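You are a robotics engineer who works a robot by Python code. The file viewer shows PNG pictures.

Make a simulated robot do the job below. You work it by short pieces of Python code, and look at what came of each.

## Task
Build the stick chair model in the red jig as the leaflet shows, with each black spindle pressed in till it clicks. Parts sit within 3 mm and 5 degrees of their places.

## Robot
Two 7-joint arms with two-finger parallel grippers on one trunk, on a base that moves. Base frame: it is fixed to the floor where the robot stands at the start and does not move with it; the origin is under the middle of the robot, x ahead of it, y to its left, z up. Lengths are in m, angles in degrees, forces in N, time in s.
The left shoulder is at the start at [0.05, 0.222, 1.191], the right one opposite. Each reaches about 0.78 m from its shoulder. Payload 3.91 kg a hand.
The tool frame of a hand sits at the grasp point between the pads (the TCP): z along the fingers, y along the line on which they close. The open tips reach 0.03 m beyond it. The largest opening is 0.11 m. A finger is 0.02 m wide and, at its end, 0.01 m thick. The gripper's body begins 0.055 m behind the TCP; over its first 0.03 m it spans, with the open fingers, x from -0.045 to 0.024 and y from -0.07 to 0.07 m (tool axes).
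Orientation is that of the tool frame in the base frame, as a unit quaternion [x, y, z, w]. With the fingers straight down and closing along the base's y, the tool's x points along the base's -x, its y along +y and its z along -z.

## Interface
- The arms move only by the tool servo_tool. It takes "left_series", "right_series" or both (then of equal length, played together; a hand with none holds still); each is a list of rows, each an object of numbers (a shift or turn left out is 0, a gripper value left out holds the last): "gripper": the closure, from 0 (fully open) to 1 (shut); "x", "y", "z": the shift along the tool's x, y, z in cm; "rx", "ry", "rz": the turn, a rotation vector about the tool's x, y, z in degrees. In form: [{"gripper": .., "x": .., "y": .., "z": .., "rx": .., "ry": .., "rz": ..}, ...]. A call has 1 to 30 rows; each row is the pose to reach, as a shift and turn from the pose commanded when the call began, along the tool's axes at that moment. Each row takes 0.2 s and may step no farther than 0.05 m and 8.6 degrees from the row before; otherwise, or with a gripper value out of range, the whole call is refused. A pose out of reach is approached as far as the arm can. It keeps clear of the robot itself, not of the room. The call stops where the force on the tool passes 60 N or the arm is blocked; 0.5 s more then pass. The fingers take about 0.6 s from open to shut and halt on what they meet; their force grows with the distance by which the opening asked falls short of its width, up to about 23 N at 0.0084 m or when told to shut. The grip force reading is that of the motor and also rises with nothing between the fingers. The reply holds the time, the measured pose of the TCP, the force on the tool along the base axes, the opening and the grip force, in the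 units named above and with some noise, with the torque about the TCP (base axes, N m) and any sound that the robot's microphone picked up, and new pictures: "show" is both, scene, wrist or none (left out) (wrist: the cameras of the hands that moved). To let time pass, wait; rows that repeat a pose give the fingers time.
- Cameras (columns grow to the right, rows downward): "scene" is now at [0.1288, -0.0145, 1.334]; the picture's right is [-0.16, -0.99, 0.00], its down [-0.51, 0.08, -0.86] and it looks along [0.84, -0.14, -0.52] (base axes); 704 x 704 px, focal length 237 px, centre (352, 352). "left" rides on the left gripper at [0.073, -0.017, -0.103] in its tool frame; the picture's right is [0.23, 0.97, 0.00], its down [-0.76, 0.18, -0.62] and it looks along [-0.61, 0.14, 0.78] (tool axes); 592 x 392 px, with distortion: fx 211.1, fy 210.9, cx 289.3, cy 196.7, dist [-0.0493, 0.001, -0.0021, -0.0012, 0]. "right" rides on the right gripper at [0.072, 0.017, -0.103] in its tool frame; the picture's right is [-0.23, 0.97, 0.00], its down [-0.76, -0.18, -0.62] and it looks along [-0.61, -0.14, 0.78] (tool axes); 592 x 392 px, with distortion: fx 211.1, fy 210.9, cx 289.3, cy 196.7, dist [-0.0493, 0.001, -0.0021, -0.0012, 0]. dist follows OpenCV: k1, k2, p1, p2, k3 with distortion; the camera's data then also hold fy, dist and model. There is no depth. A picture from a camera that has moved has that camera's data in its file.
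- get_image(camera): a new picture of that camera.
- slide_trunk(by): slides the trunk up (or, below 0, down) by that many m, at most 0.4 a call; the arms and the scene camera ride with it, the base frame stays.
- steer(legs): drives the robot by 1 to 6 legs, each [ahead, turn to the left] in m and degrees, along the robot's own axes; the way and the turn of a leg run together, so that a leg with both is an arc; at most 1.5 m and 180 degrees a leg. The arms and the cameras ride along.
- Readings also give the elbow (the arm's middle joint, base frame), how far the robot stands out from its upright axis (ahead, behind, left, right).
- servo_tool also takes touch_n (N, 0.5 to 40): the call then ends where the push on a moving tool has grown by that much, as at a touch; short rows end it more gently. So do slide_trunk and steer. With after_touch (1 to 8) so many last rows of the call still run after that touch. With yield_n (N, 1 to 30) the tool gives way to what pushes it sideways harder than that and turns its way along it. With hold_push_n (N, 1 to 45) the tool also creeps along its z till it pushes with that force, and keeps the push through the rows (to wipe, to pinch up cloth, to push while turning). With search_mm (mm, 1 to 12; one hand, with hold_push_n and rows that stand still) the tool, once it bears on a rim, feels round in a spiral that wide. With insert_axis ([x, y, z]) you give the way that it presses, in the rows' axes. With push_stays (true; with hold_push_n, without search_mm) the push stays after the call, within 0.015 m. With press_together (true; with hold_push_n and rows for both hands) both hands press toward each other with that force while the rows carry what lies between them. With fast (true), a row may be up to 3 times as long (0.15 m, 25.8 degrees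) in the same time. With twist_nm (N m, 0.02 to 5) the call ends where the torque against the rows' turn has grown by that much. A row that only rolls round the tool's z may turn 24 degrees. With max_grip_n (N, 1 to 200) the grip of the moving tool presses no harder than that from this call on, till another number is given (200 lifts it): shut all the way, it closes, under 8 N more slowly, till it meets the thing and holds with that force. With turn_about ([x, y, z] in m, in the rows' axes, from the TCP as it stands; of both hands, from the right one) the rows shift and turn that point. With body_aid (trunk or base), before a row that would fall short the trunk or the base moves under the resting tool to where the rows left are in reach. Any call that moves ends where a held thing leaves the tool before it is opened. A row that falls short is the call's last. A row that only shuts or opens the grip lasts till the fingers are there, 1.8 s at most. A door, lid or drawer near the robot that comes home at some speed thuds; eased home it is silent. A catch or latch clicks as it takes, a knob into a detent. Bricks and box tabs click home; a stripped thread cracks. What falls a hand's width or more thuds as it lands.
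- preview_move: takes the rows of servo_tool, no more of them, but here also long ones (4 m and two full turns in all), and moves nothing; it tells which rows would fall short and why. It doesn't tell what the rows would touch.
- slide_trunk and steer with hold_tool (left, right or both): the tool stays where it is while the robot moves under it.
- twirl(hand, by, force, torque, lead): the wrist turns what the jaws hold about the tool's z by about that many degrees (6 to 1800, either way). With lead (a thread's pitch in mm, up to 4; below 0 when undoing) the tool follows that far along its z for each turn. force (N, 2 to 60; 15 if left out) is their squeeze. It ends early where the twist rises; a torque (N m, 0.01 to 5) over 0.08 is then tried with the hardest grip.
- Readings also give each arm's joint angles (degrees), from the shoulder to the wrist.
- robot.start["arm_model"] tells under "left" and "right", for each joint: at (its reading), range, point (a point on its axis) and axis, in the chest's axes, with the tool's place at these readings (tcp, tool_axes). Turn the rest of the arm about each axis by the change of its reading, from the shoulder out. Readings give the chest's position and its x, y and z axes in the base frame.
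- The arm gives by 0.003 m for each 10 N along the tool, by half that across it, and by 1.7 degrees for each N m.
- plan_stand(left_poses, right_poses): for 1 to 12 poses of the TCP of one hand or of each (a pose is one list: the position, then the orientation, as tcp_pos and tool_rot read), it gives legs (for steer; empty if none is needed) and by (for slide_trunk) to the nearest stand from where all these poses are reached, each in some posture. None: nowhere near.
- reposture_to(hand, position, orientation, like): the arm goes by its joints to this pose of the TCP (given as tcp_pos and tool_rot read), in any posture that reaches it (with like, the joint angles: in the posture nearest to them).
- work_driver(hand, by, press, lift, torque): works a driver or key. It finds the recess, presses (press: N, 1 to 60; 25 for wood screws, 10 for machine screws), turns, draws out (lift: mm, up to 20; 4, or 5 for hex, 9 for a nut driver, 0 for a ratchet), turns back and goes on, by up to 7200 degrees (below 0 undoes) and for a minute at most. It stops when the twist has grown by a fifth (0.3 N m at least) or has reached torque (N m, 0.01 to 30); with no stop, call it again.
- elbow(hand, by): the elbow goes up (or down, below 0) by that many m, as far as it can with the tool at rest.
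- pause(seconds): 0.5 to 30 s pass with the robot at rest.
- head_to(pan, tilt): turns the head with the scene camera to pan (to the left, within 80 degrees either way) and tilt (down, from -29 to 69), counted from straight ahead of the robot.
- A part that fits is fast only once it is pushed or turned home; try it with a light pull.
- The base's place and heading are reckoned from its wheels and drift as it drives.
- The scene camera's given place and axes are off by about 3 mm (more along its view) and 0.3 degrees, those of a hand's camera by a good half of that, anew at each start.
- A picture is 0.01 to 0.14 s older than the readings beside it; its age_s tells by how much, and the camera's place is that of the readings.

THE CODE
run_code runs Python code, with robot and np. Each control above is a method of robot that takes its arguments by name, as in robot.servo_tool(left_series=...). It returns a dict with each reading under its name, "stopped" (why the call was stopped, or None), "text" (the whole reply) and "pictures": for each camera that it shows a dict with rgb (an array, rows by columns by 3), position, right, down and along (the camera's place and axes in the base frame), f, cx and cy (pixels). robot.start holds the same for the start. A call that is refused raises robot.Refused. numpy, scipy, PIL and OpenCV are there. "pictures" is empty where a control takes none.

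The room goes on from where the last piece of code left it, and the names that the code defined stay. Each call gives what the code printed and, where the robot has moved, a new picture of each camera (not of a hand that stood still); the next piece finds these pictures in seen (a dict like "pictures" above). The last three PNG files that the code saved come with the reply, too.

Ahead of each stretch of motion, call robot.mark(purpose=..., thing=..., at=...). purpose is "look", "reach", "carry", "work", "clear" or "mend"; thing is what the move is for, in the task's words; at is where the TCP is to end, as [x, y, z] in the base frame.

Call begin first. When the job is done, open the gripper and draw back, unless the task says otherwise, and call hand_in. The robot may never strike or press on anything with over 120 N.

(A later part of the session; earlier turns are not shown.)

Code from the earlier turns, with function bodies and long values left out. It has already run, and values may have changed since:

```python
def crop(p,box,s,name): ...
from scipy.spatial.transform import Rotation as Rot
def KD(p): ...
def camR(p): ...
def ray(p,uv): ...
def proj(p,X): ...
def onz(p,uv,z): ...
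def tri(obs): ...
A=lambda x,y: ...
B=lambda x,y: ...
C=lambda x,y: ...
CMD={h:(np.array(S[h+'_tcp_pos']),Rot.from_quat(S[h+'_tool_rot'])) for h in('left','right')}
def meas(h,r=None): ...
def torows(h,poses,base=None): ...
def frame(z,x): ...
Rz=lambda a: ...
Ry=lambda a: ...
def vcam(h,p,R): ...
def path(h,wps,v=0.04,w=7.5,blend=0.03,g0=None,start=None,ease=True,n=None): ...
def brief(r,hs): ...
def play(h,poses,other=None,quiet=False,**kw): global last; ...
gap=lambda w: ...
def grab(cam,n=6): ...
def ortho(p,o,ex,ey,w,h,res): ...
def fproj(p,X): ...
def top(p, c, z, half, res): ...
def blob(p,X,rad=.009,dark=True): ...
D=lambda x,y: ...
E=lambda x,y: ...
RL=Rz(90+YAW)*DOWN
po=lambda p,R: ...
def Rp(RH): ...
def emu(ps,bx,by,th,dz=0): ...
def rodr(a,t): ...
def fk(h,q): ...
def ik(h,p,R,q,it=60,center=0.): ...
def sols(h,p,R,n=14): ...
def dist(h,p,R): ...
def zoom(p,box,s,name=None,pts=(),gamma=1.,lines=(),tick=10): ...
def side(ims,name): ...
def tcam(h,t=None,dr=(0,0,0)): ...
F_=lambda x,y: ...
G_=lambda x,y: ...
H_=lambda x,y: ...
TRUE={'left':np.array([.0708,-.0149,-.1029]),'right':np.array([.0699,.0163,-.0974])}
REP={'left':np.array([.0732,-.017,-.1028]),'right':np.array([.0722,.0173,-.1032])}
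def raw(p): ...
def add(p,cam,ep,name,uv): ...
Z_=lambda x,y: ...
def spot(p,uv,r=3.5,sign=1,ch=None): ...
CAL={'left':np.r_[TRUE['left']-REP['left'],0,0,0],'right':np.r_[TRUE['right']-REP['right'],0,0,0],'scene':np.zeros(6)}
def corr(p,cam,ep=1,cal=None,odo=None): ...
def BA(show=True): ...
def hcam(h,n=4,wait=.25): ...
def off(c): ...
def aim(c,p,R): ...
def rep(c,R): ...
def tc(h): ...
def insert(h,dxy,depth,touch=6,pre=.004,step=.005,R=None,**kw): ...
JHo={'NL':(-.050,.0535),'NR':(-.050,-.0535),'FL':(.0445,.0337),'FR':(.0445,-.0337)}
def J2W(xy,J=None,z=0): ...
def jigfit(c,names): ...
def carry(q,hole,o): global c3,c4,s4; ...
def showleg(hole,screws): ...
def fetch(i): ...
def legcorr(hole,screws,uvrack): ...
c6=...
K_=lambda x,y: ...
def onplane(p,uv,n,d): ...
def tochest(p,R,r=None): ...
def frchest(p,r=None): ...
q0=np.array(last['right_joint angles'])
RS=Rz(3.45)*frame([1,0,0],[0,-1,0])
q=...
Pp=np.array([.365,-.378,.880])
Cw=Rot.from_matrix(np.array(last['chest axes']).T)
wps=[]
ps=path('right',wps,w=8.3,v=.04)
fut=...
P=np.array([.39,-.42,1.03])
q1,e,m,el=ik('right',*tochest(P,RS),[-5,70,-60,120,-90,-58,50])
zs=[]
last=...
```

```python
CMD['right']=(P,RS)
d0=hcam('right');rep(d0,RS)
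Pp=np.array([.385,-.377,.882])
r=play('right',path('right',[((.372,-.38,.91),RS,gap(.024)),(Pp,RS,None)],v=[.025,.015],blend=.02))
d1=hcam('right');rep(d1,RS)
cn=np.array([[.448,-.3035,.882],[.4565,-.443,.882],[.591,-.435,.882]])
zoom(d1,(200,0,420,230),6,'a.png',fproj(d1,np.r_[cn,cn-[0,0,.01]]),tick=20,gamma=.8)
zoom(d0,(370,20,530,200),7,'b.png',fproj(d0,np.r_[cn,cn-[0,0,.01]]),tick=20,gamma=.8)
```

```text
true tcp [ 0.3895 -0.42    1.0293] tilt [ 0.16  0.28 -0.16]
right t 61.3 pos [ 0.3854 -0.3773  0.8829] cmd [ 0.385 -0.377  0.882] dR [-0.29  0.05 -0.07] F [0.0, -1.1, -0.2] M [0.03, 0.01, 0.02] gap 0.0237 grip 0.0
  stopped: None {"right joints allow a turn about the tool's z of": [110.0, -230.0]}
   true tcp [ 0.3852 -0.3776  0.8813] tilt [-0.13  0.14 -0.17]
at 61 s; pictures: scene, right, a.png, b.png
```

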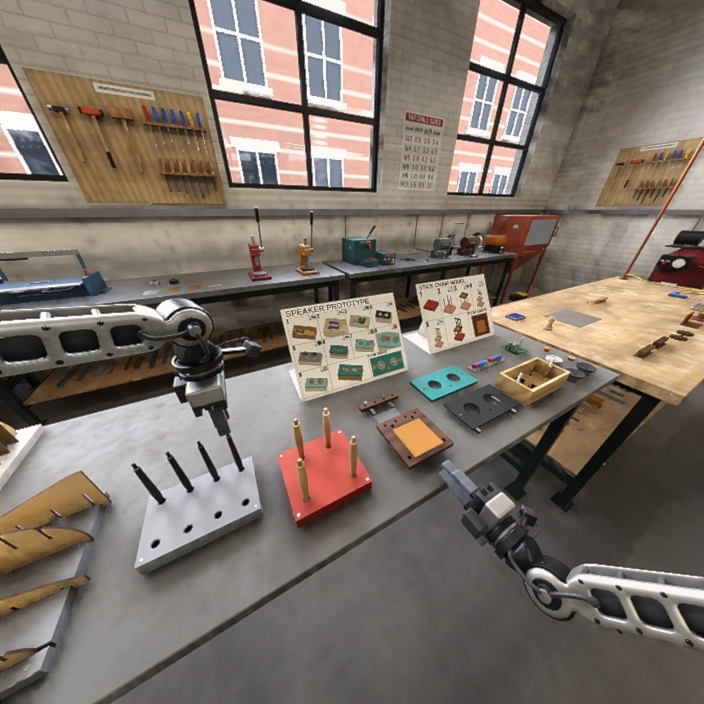

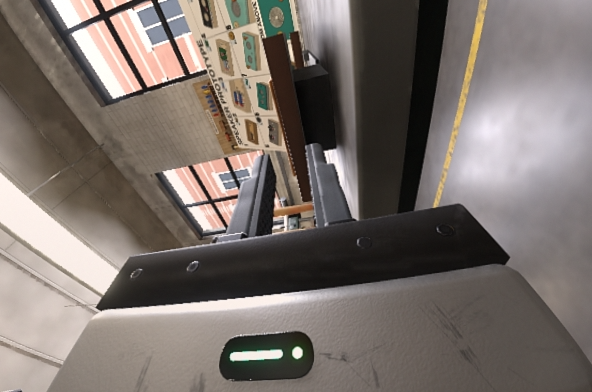

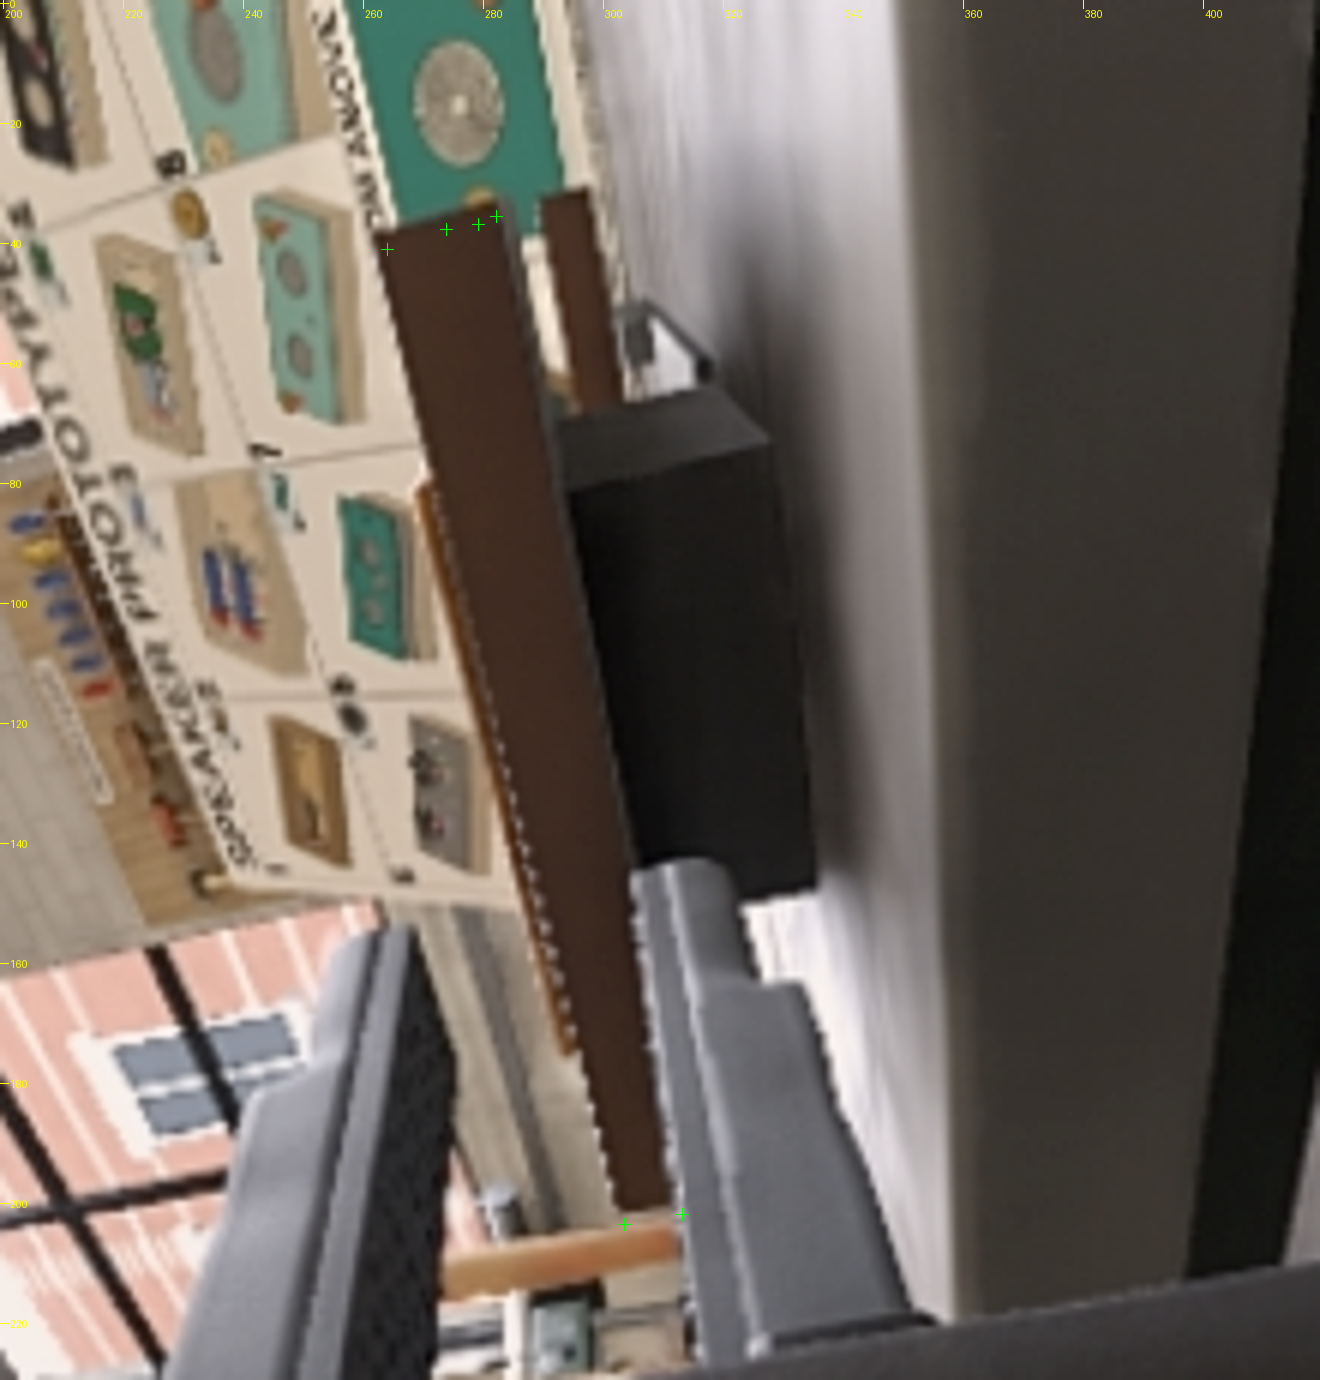

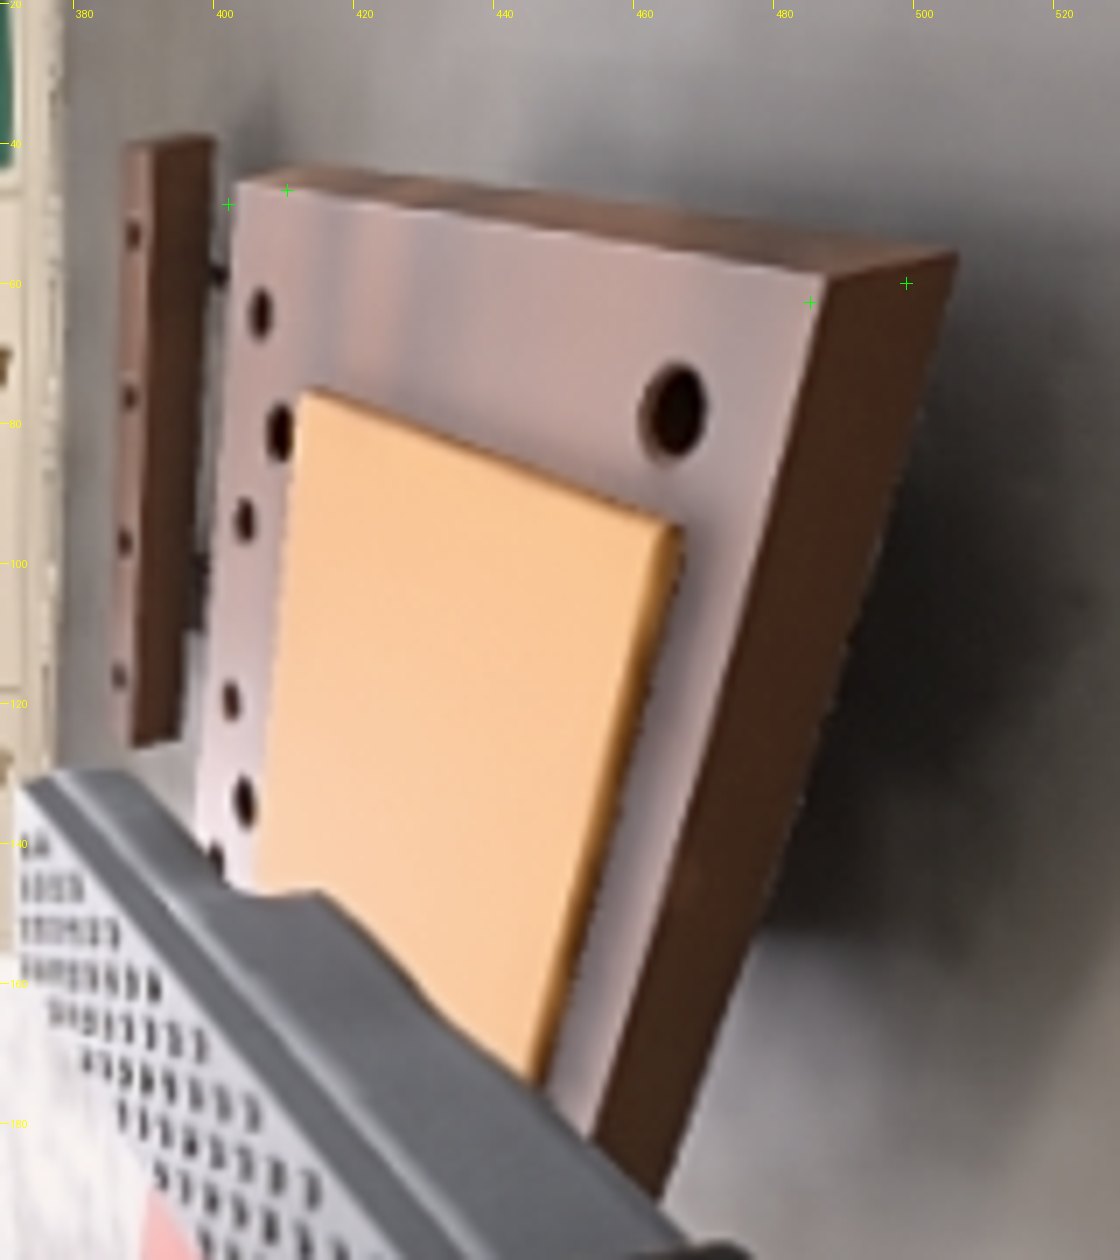

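```python
M_=lambda x,y:(200+x/6-.5,y/6-.5);N_=lambda x,y:(370+x/7-.5,20+y/7-.5)
def alt(c,k):
    cal=dict(CAL);cal['right']=k;return corr(c,'right',1,cal)
k0=np.r_[TRUE['right']-REP['right'],0,0,0]
for k in(CAL['right'],k0):
    a,b=alt(d0,k),alt(d1,k)
    T=tri([(a,N_(828,277)),(b,M_(372,233))]);print('NR top',T);print('NR bot',tri([(a,N_(959,251)),(b,M_(498,196))]))
    n=Rz(3.45).apply([1,0,0]);dd=n@T[0]
    print('front face',[onplane(b,M_(*uv),n,dd) for uv in[(615,1210),(540,905),(632,870),(575,500)]])
    print('cushion',[onplane(b,M_(*uv),n,dd+.011) for uv in[(415,487),(562,1057)]])
    print('stand',onplane(b,M_(770,440),Rz(3.45).apply([0,1,0]),Rz(3.45).apply([0,1,0])@T[0]+.035),[onz(b,M_(770,440),z) for z in(.843,.845,.847)])
    print('edge',[(onz(b,M_(935,600),z),onz(a,(575,160),z)) for z in(.843,.845,.847)])
zoom(d0,(480,100,592,290),6,'a.png',tick=20,gamma=.8)
s7=corr(grab('scene',4),'scene');zoom(s7,(400,420,520,540),10,'b.png',fproj(s7,d1['tcp']+d1['R'].apply([[.01,-.022,.03],[-.01,-.022,.03],[-.01,.012,.03]])))
```

```text
NR top (array([ 0.4542, -0.4454,  0.8829]), [array([-0.3,  0.7]), array([-0. , -0.8])])
NR bot (array([ 0.4545, -0.4455,  0.8693]), [array([-0.3,  0.6]), array([ 0. , -0.7])])
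front face [array([ 0.446 , -0.3091,  0.8828]), array([ 0.4494, -0.366 ,  0.8829]), array([ 0.4496, -0.3683,  0.8693]), array([ 0.4524, -0.4151,  0.8676])]
cushion [array([ 0.4636, -0.4184,  0.8865]), array([ 0.4585, -0.3331,  0.8863])]
stand [ 0.4879 -0.4083  0.8396] [array([ 0.4639, -0.4138,  0.843 ]), array([ 0.4497, -0.4171,  0.845 ]), array([ 0.4356, -0.4203,  0.847 ])]
edge [(array([ 0.3875, -0.4182,  0.843 ]), array([ 0.398 , -0.3902,  0.843 ])), (array([ 0.3797, -0.4211,  0.845 ]), array([ 0.3968, -0.3915,  0.845 ])), (array([ 0.3718, -0.424 ,  0.847 ]), array([ 0.3956, -0.3927,  0.847 ]))]
NR top (array([ 0.4563, -0.4446,  0.8831]), [array([-0.1,  0.2]), array([-0. , -0.3])])
NR bot (array([ 0.4568, -0.4446,  0.8694]), [array([-0. ,  0.1]), array([ 0. , -0.1])])
front face [array([ 0.448 , -0.3073,  0.8836]), array([ 0.4514, -0.3647,  0.8834]), array([ 0.4516, -0.367 ,  0.8697]), array([ 0.4544, -0.4143,  0.8677])]
cushion [array([ 0.4656, -0.4176,  0.8869]), array([ 0.4605, -0.3316,  0.8871])]
stand [ 0.4896 -0.4075  0.8401] [array([ 0.4668, -0.4128,  0.843 ]), array([ 0.4512, -0.4164,  0.845 ]), array([ 0.4356, -0.42  ,  0.847 ])]
edge [(array([ 0.3856, -0.4187,  0.843 ]), array([ 0.4006, -0.389 ,  0.843 ])), (array([ 0.3772, -0.4217,  0.845 ]), array([ 0.3994, -0.3903,  0.845 ])), (array([ 0.3689, -0.4248,  0.847 ]), array([ 0.3982, -0.3915,  0.847 ]))]
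at 61 s; pictures: a.png, b.png
```

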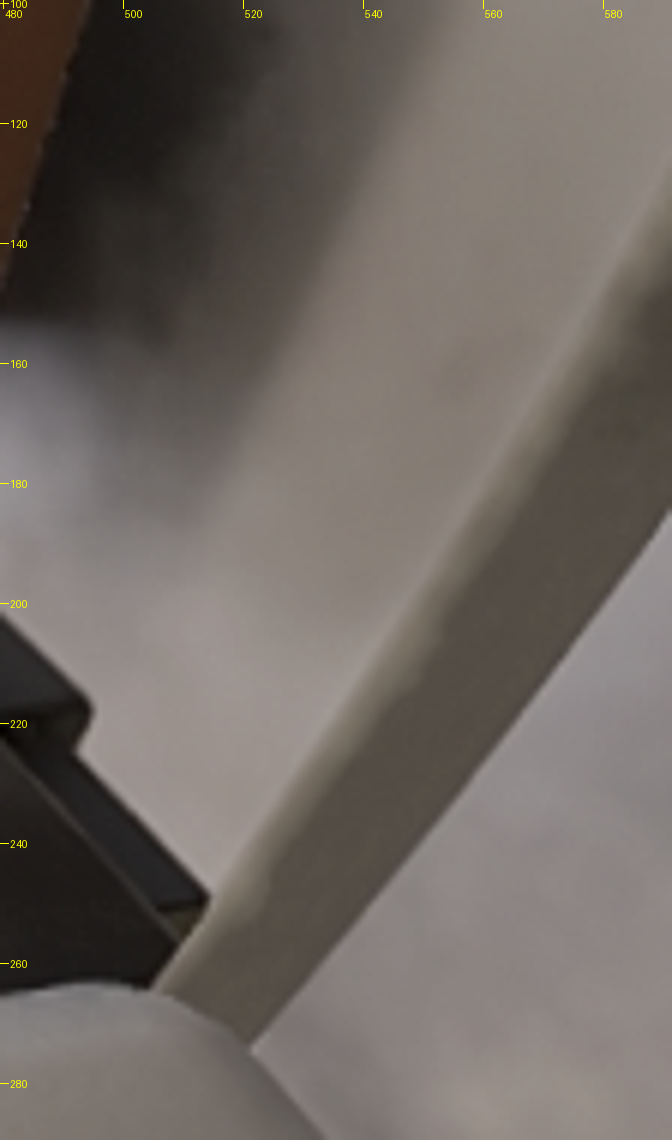

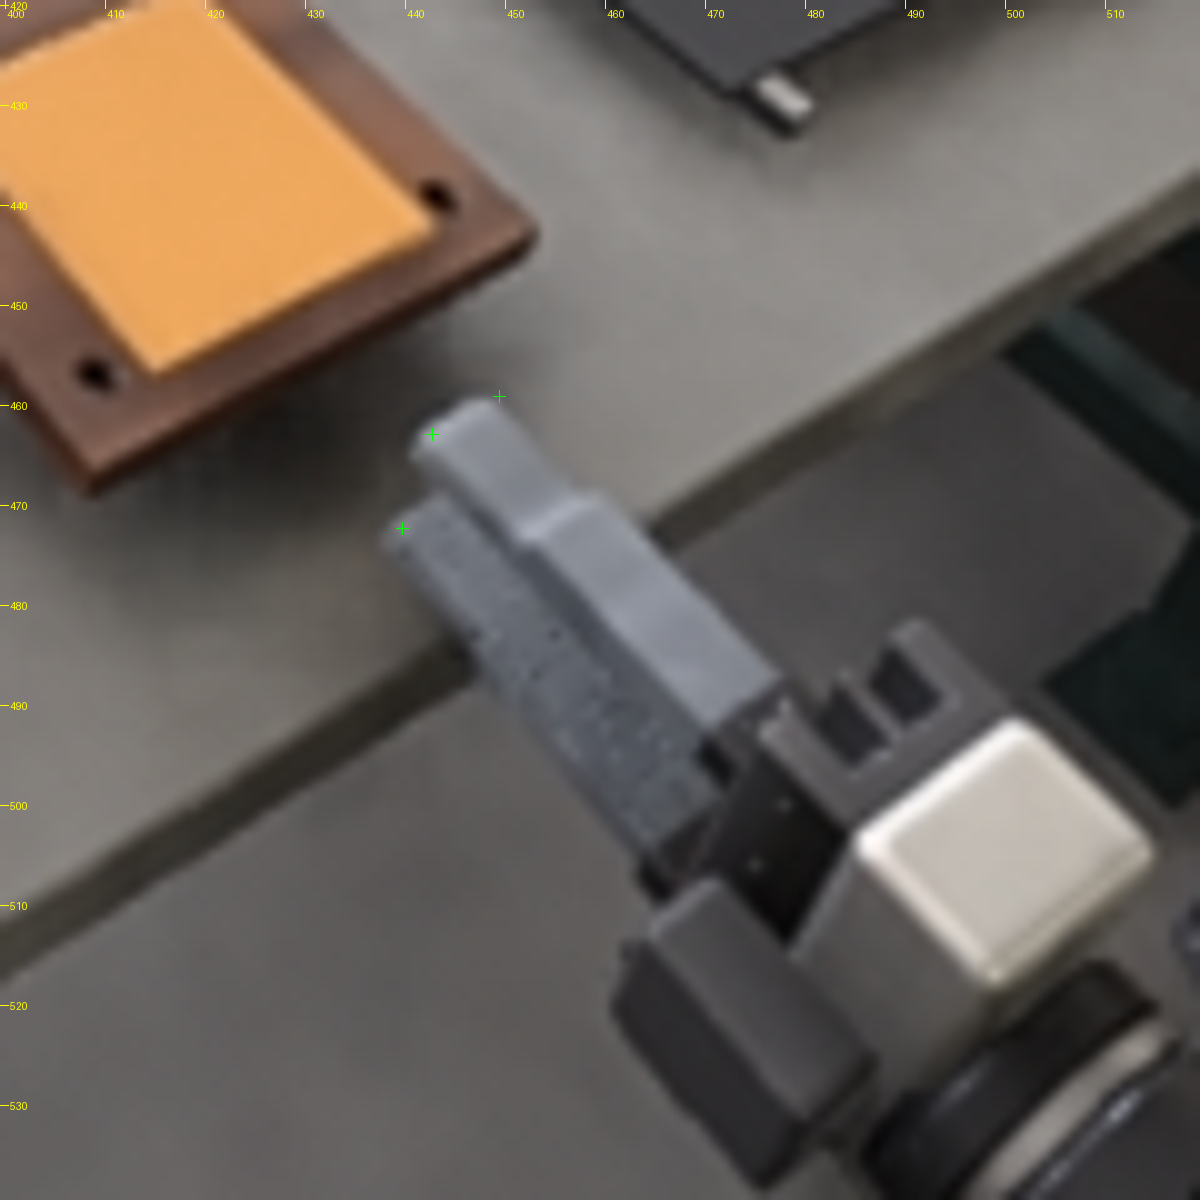

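```python
CAL['right']=k0
pg=np.array([.4495,-.3742,.8787])
u=RS.apply([0,0,1])
r=play('right',path('right',[(pg-u*.042,RS,gap(.031))],v=.012))
r=play('right',[(pg-u*.042*(1-(i+1)/9),RS,None) for i in range(9)],touch_n=4)
d2=hcam('right');rep(d2,RS)
if not r['stopped']:
    r=play('right',[(pg,RS,gap(.022)),(pg,RS,gap(.016)),(pg,RS,1.),(pg,RS,1.)])
d3=hcam('right');rep(d3,RS);s8=corr(grab('scene',4),'scene')
side([zoom(d2,(220,0,340,230),5.5,tick=20,gamma=.7),zoom(d3,(220,0,340,230),5.5,tick=20,gamma=.7)],'a.png')
zoom(s8,(360,395,490,515),10,'b.png')
```

```text
right t 62.1 pos [ 0.4084 -0.3757  0.8792] cmd [ 0.4076 -0.3767  0.8787] dR [-0.17 -0.06 -0.07] F [-0.2, 1.1, 0.2] M [0.03, 0.02, 0.02] gap 0.0295 grip 0.0
  stopped: None {"right joints allow a turn about the tool's z of": [110.0, -230.0]}
right t 64.4 pos [ 0.4498 -0.3746  0.8783] cmd [ 0.4495 -0.3742  0.8787] dR [-0.17  0.05 -0.18] F [-0.1, 0.9, 1.1] M [-0.01, 0.0, -0.03] gap 0.0295 grip 0.1
  stopped: None {"right joints allow a turn about the tool's z of": [110.0, -230.0]}
   true tcp [ 0.4486 -0.3751  0.8783] tilt [-0.18  0.17 -0.13]
right t 65.8 pos [ 0.45   -0.3746  0.8787] cmd [ 0.4495 -0.3742  0.8787] dR [-0.17 -0.06 -0.07] F [0.2, -0.1, 0.4] M [0.0, 0.0, 0.01] gap 0.0175 grip 23.0
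  stopped: None {'left_mean force': [-0.02, 0.0, 0.23], 'right_mean force': [0.03, 0.09, 0.5], "right joints allow a turn about the tool's z of": [110.0, -230.0]}
   true tcp [ 0.4488 -0.375   0.8786] tilt [-0.12  0.13 -0.15]
at 66 s; pictures: scene, right, a.png, b.png
```

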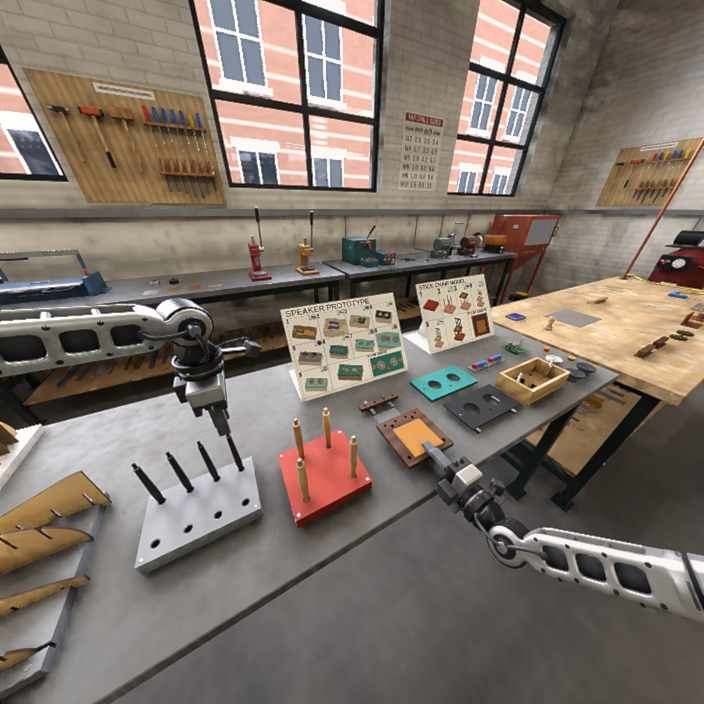

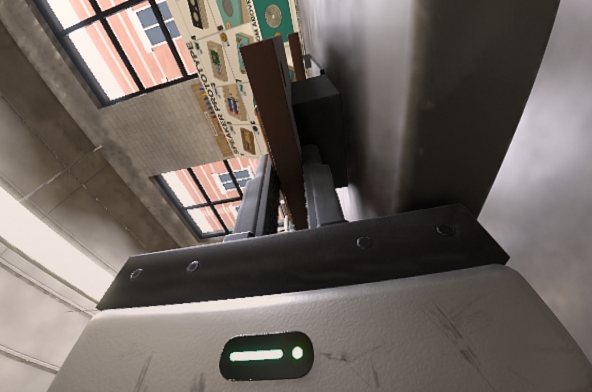

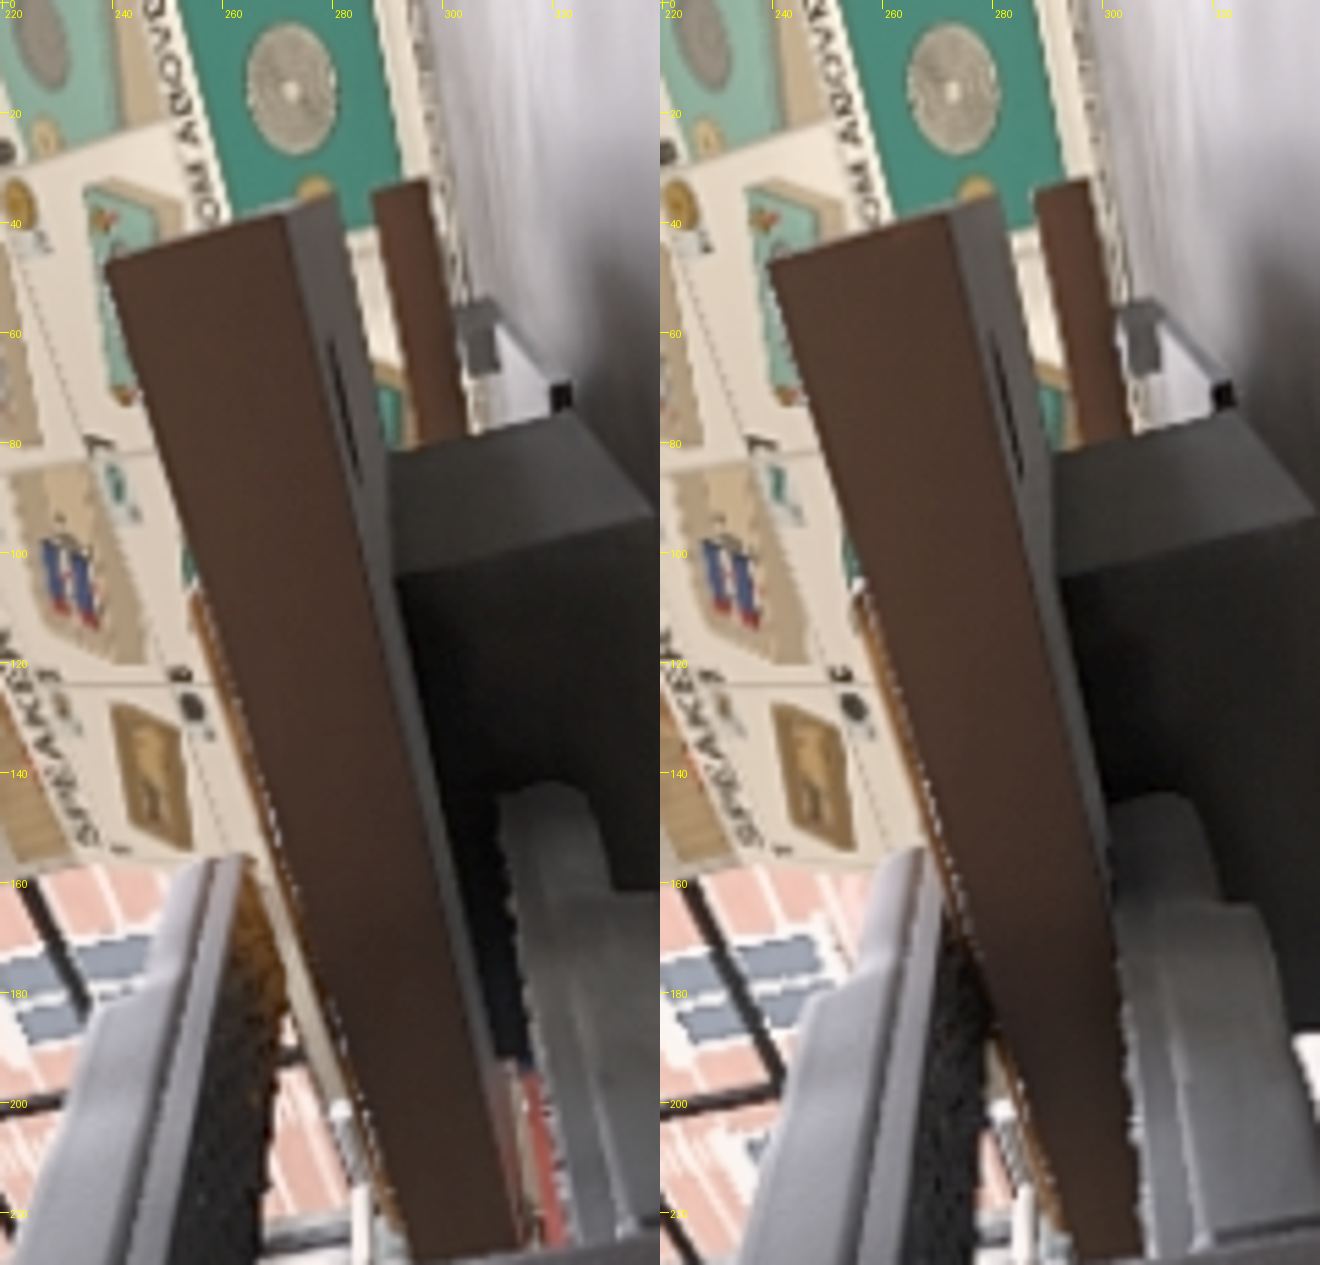

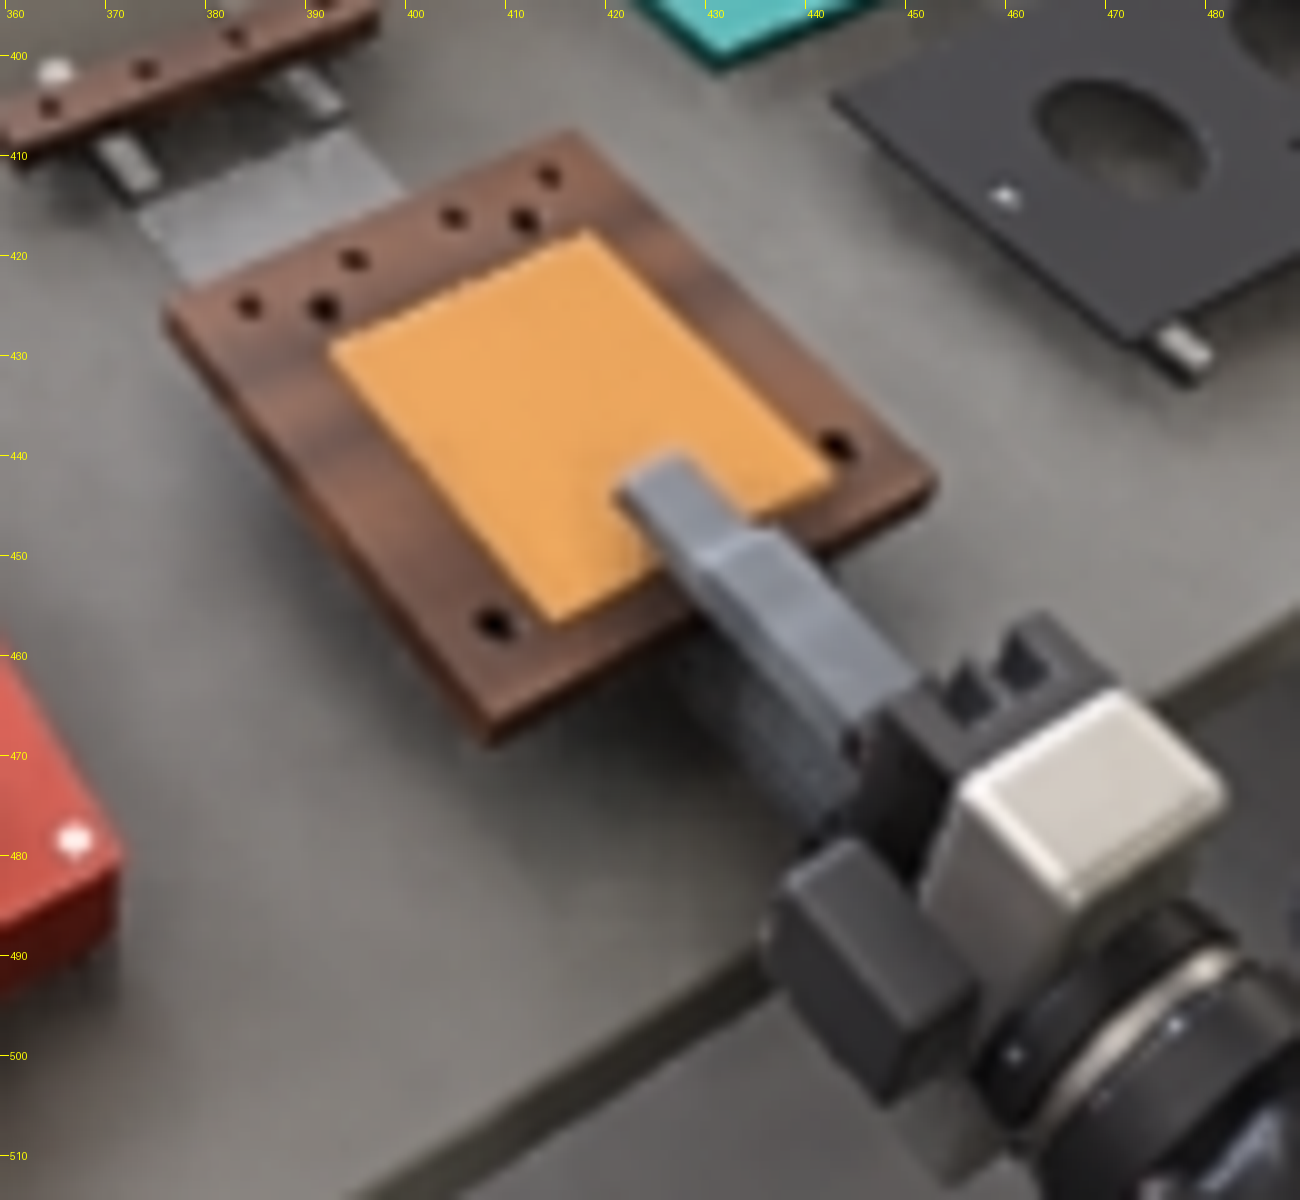

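```python
b=onz(c6,Z_(478,574),.8705);t=onz(c6,Z_(468,815),.9945);print(b,t,onz(c6,Z_(802,655),.8705),onz(c6,Z_(404,1078),.9945))
xy=(b[:2]+t[:2])/2
q=np.r_[xy,.947]+off(c6)[0]*[1,1,0]
robot.mark(purpose='reach',thing='black spindle',at=q.tolist())
r=play('left',path('left',[(np.r_[q[:2],1.02],RL,None),(q,RL,gap(.024))],v=.025,blend=.005))
c7=hcam('left');rep(c7,RL)
zoom(c7,(230,80,370,230),8,'a.png',fproj(tc('left'),np.array([[0,0,z] for z in(c7['tcp'][2]-.8705,.03,0,c7['tcp'][2]-.983)])),gamma=.6)
```

```text
[0.6037 0.0377 0.8705] [0.6039 0.0372 0.9945] [0.5256 0.0334 0.8705] [0.6014 0.0857 0.9945]
left t 67.3 pos [0.6046 0.0372 0.9476] cmd [0.6042 0.0382 0.947 ] dR [-0.08  0.08 -0.38] F [0.2, -1.6, 0.1] M [0.0, 0.01, 0.01] gap 0.0234 grip 0.1
  stopped: None {"left joints allow a turn about the tool's z of": [150.0, -190.0]}
   true tcp [0.6044 0.0371 0.9462] tilt [-0.12  0.03 -0.58]
at 67 s; pictures: scene, left, a.png
```

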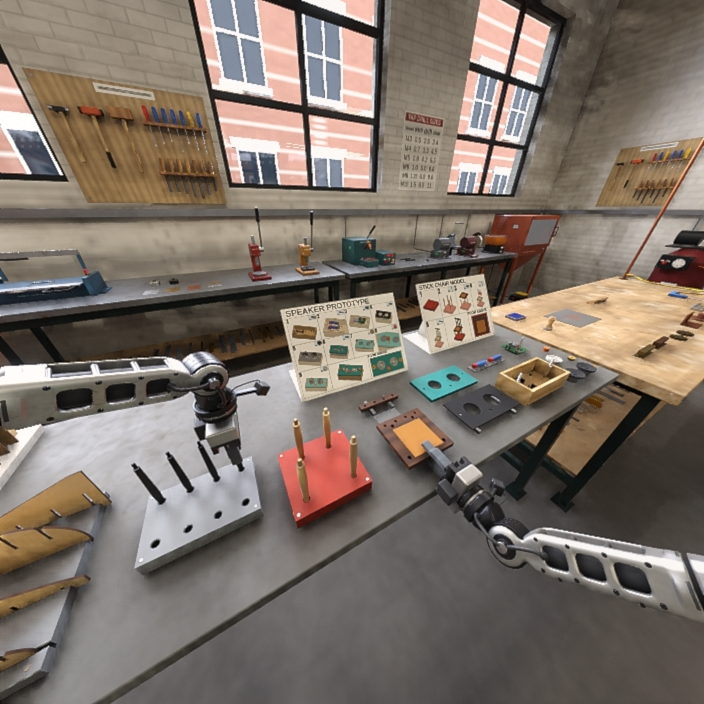

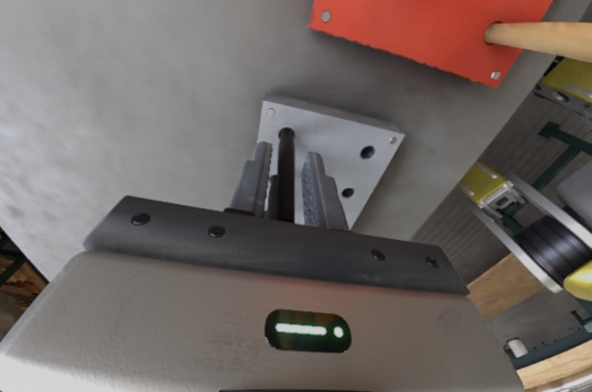

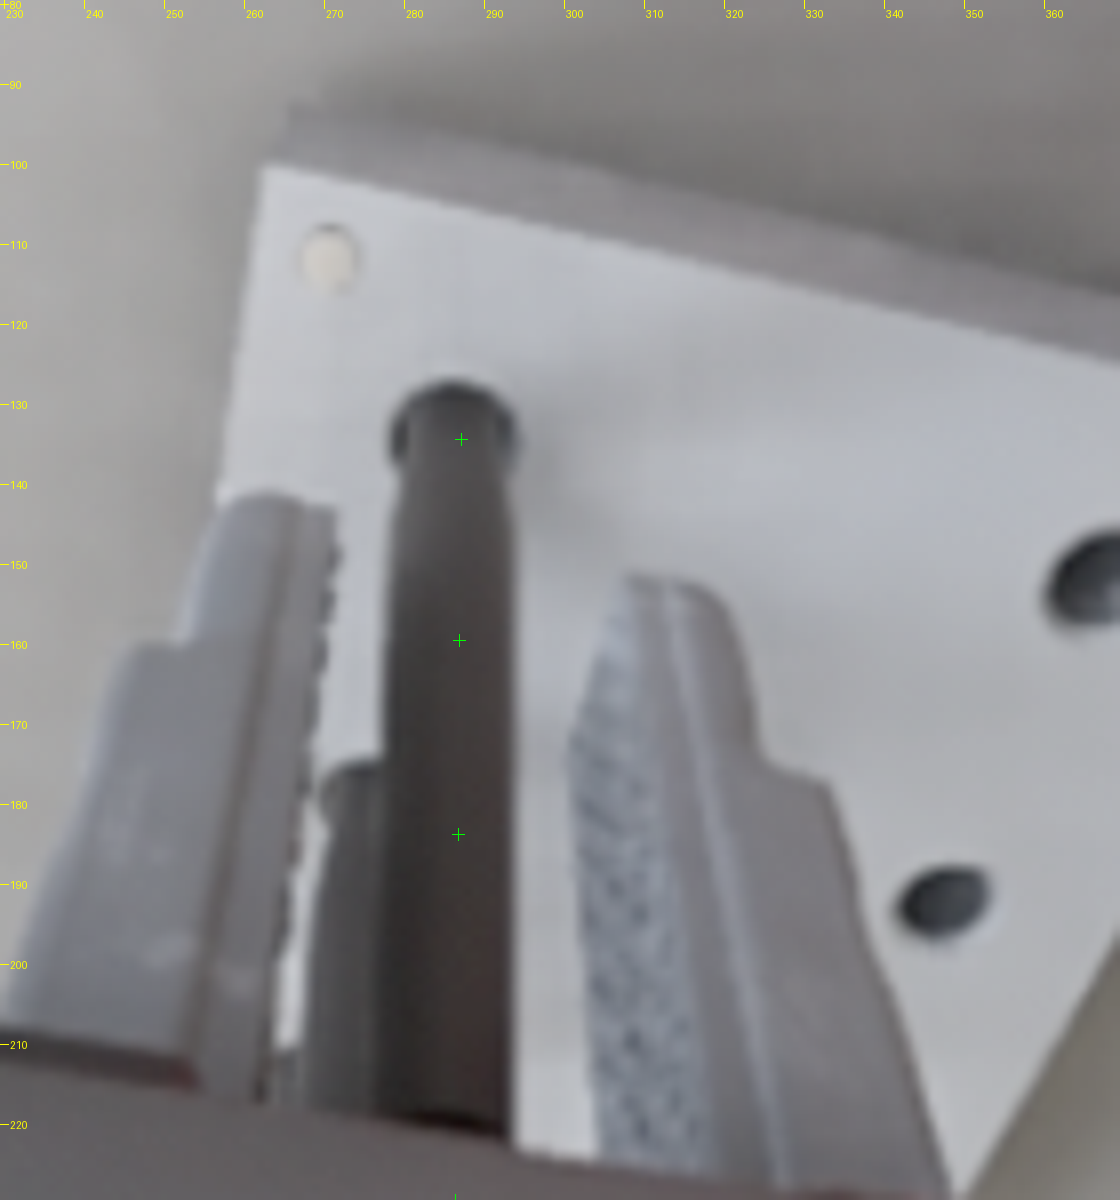

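```python
q=CMD['left'][0]+[.0004,0,0]
r=play('left',[(q,RL,gap(.012)),(q,RL,1.),(q,RL,1.)])
c8=hcam('left');rep(c8,RL)
assert .008<r['left_finger_gap']<.012
SH=[(.055,y) for y in(.051,.017,-.017,-.051)]
w=J2W(SH[3]);w[2]=1.17
pl=path('left',[(q+[0,0,.035],RL,None),(np.r_[q[:2],1.17],RL,None),(w,RL,None)],v=[.014,.035,.035],blend=.06,n=17)
pr=path('right',[(pg+[0,0,.02],RS,None),(np.r_[pg[:2],1.035],RS,None),([.455,-.33,1.035],RS,None)],v=[.006,.016,.016],blend=.03,n=17)
pv=robot.preview_move(left_series=torows('left',pl),right_series=torows('right',pr))['text'];print(pv)
if 'every' in pv:
    robot.mark(purpose='carry',thing='seat',at=[.465,-.134,.993])
    r=play('left',pl,other=pr)
    c9=hcam('left',6);rep(c9,RL);d4=hcam('right');rep(d4,RS);s9=corr(grab('scene',6),'scene')
    zoom(c9,(240,30,440,230),7,'a.png',fproj(c9,np.array([J2W(x,z=.126) for x in JHo.values()])),tick=20)
    side([zoom(d3,(220,0,340,230),5.5,tick=20,gamma=.7),zoom(d4,(220,0,340,230),5.5,tick=20,gamma=.7)],'b.png')
```

```text
left t 68.8 pos [0.6046 0.0372 0.9475] cmd [0.6046 0.0382 0.947 ] dR [-0.08  0.08  0.02] F [-0.2, -0.2, 0.4] M [-0.01, -0.02, 0.04] gap 0.0112 grip 23.5
  stopped: None {'left_mean force': [-0.27, 0.03, 0.51], 'right_mean force': [-0.59, 0.04, -0.07], "left joints allow a turn about the tool's z of": [150.0, -190.0]}
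   true tcp [0.6025 0.0375 0.9463] tilt [-0.12 -0.02  0.08]
every row is in reach
left t 72.7 pos [ 0.5917 -0.1777  1.1696] cmd [ 0.5927 -0.1777  1.17  ] dR [ 0.   -0.16 -0.46] F [-0.1, -0.6, 0.0] M [-0.01, 0.0, 0.01] gap 0.0112 grip 22.7
right t 72.7 pos [ 0.4557 -0.33    1.0346] cmd [ 0.455 -0.33   1.035] dR [ 0.12 -0.23 -0.13] F [0.1, 0.5, -1.5] M [-0.02, 0.16, 0.0] gap 0.0175 grip 23.1
  stopped: None {"left joints allow a turn about the tool's z of": [150.0, -200.0], "right joints allow a turn about the tool's z of": [310.0, -200.0]}
   true tcp [ 0.5892 -0.1788  1.169 ] tilt [-0.07 -0.24 -0.5 ]
   true tcp [ 0.4558 -0.3315  1.0341] tilt [ 0.09  0.02 -0.18]
at 73 s; pictures: scene, right, left, a.png, b.png
```

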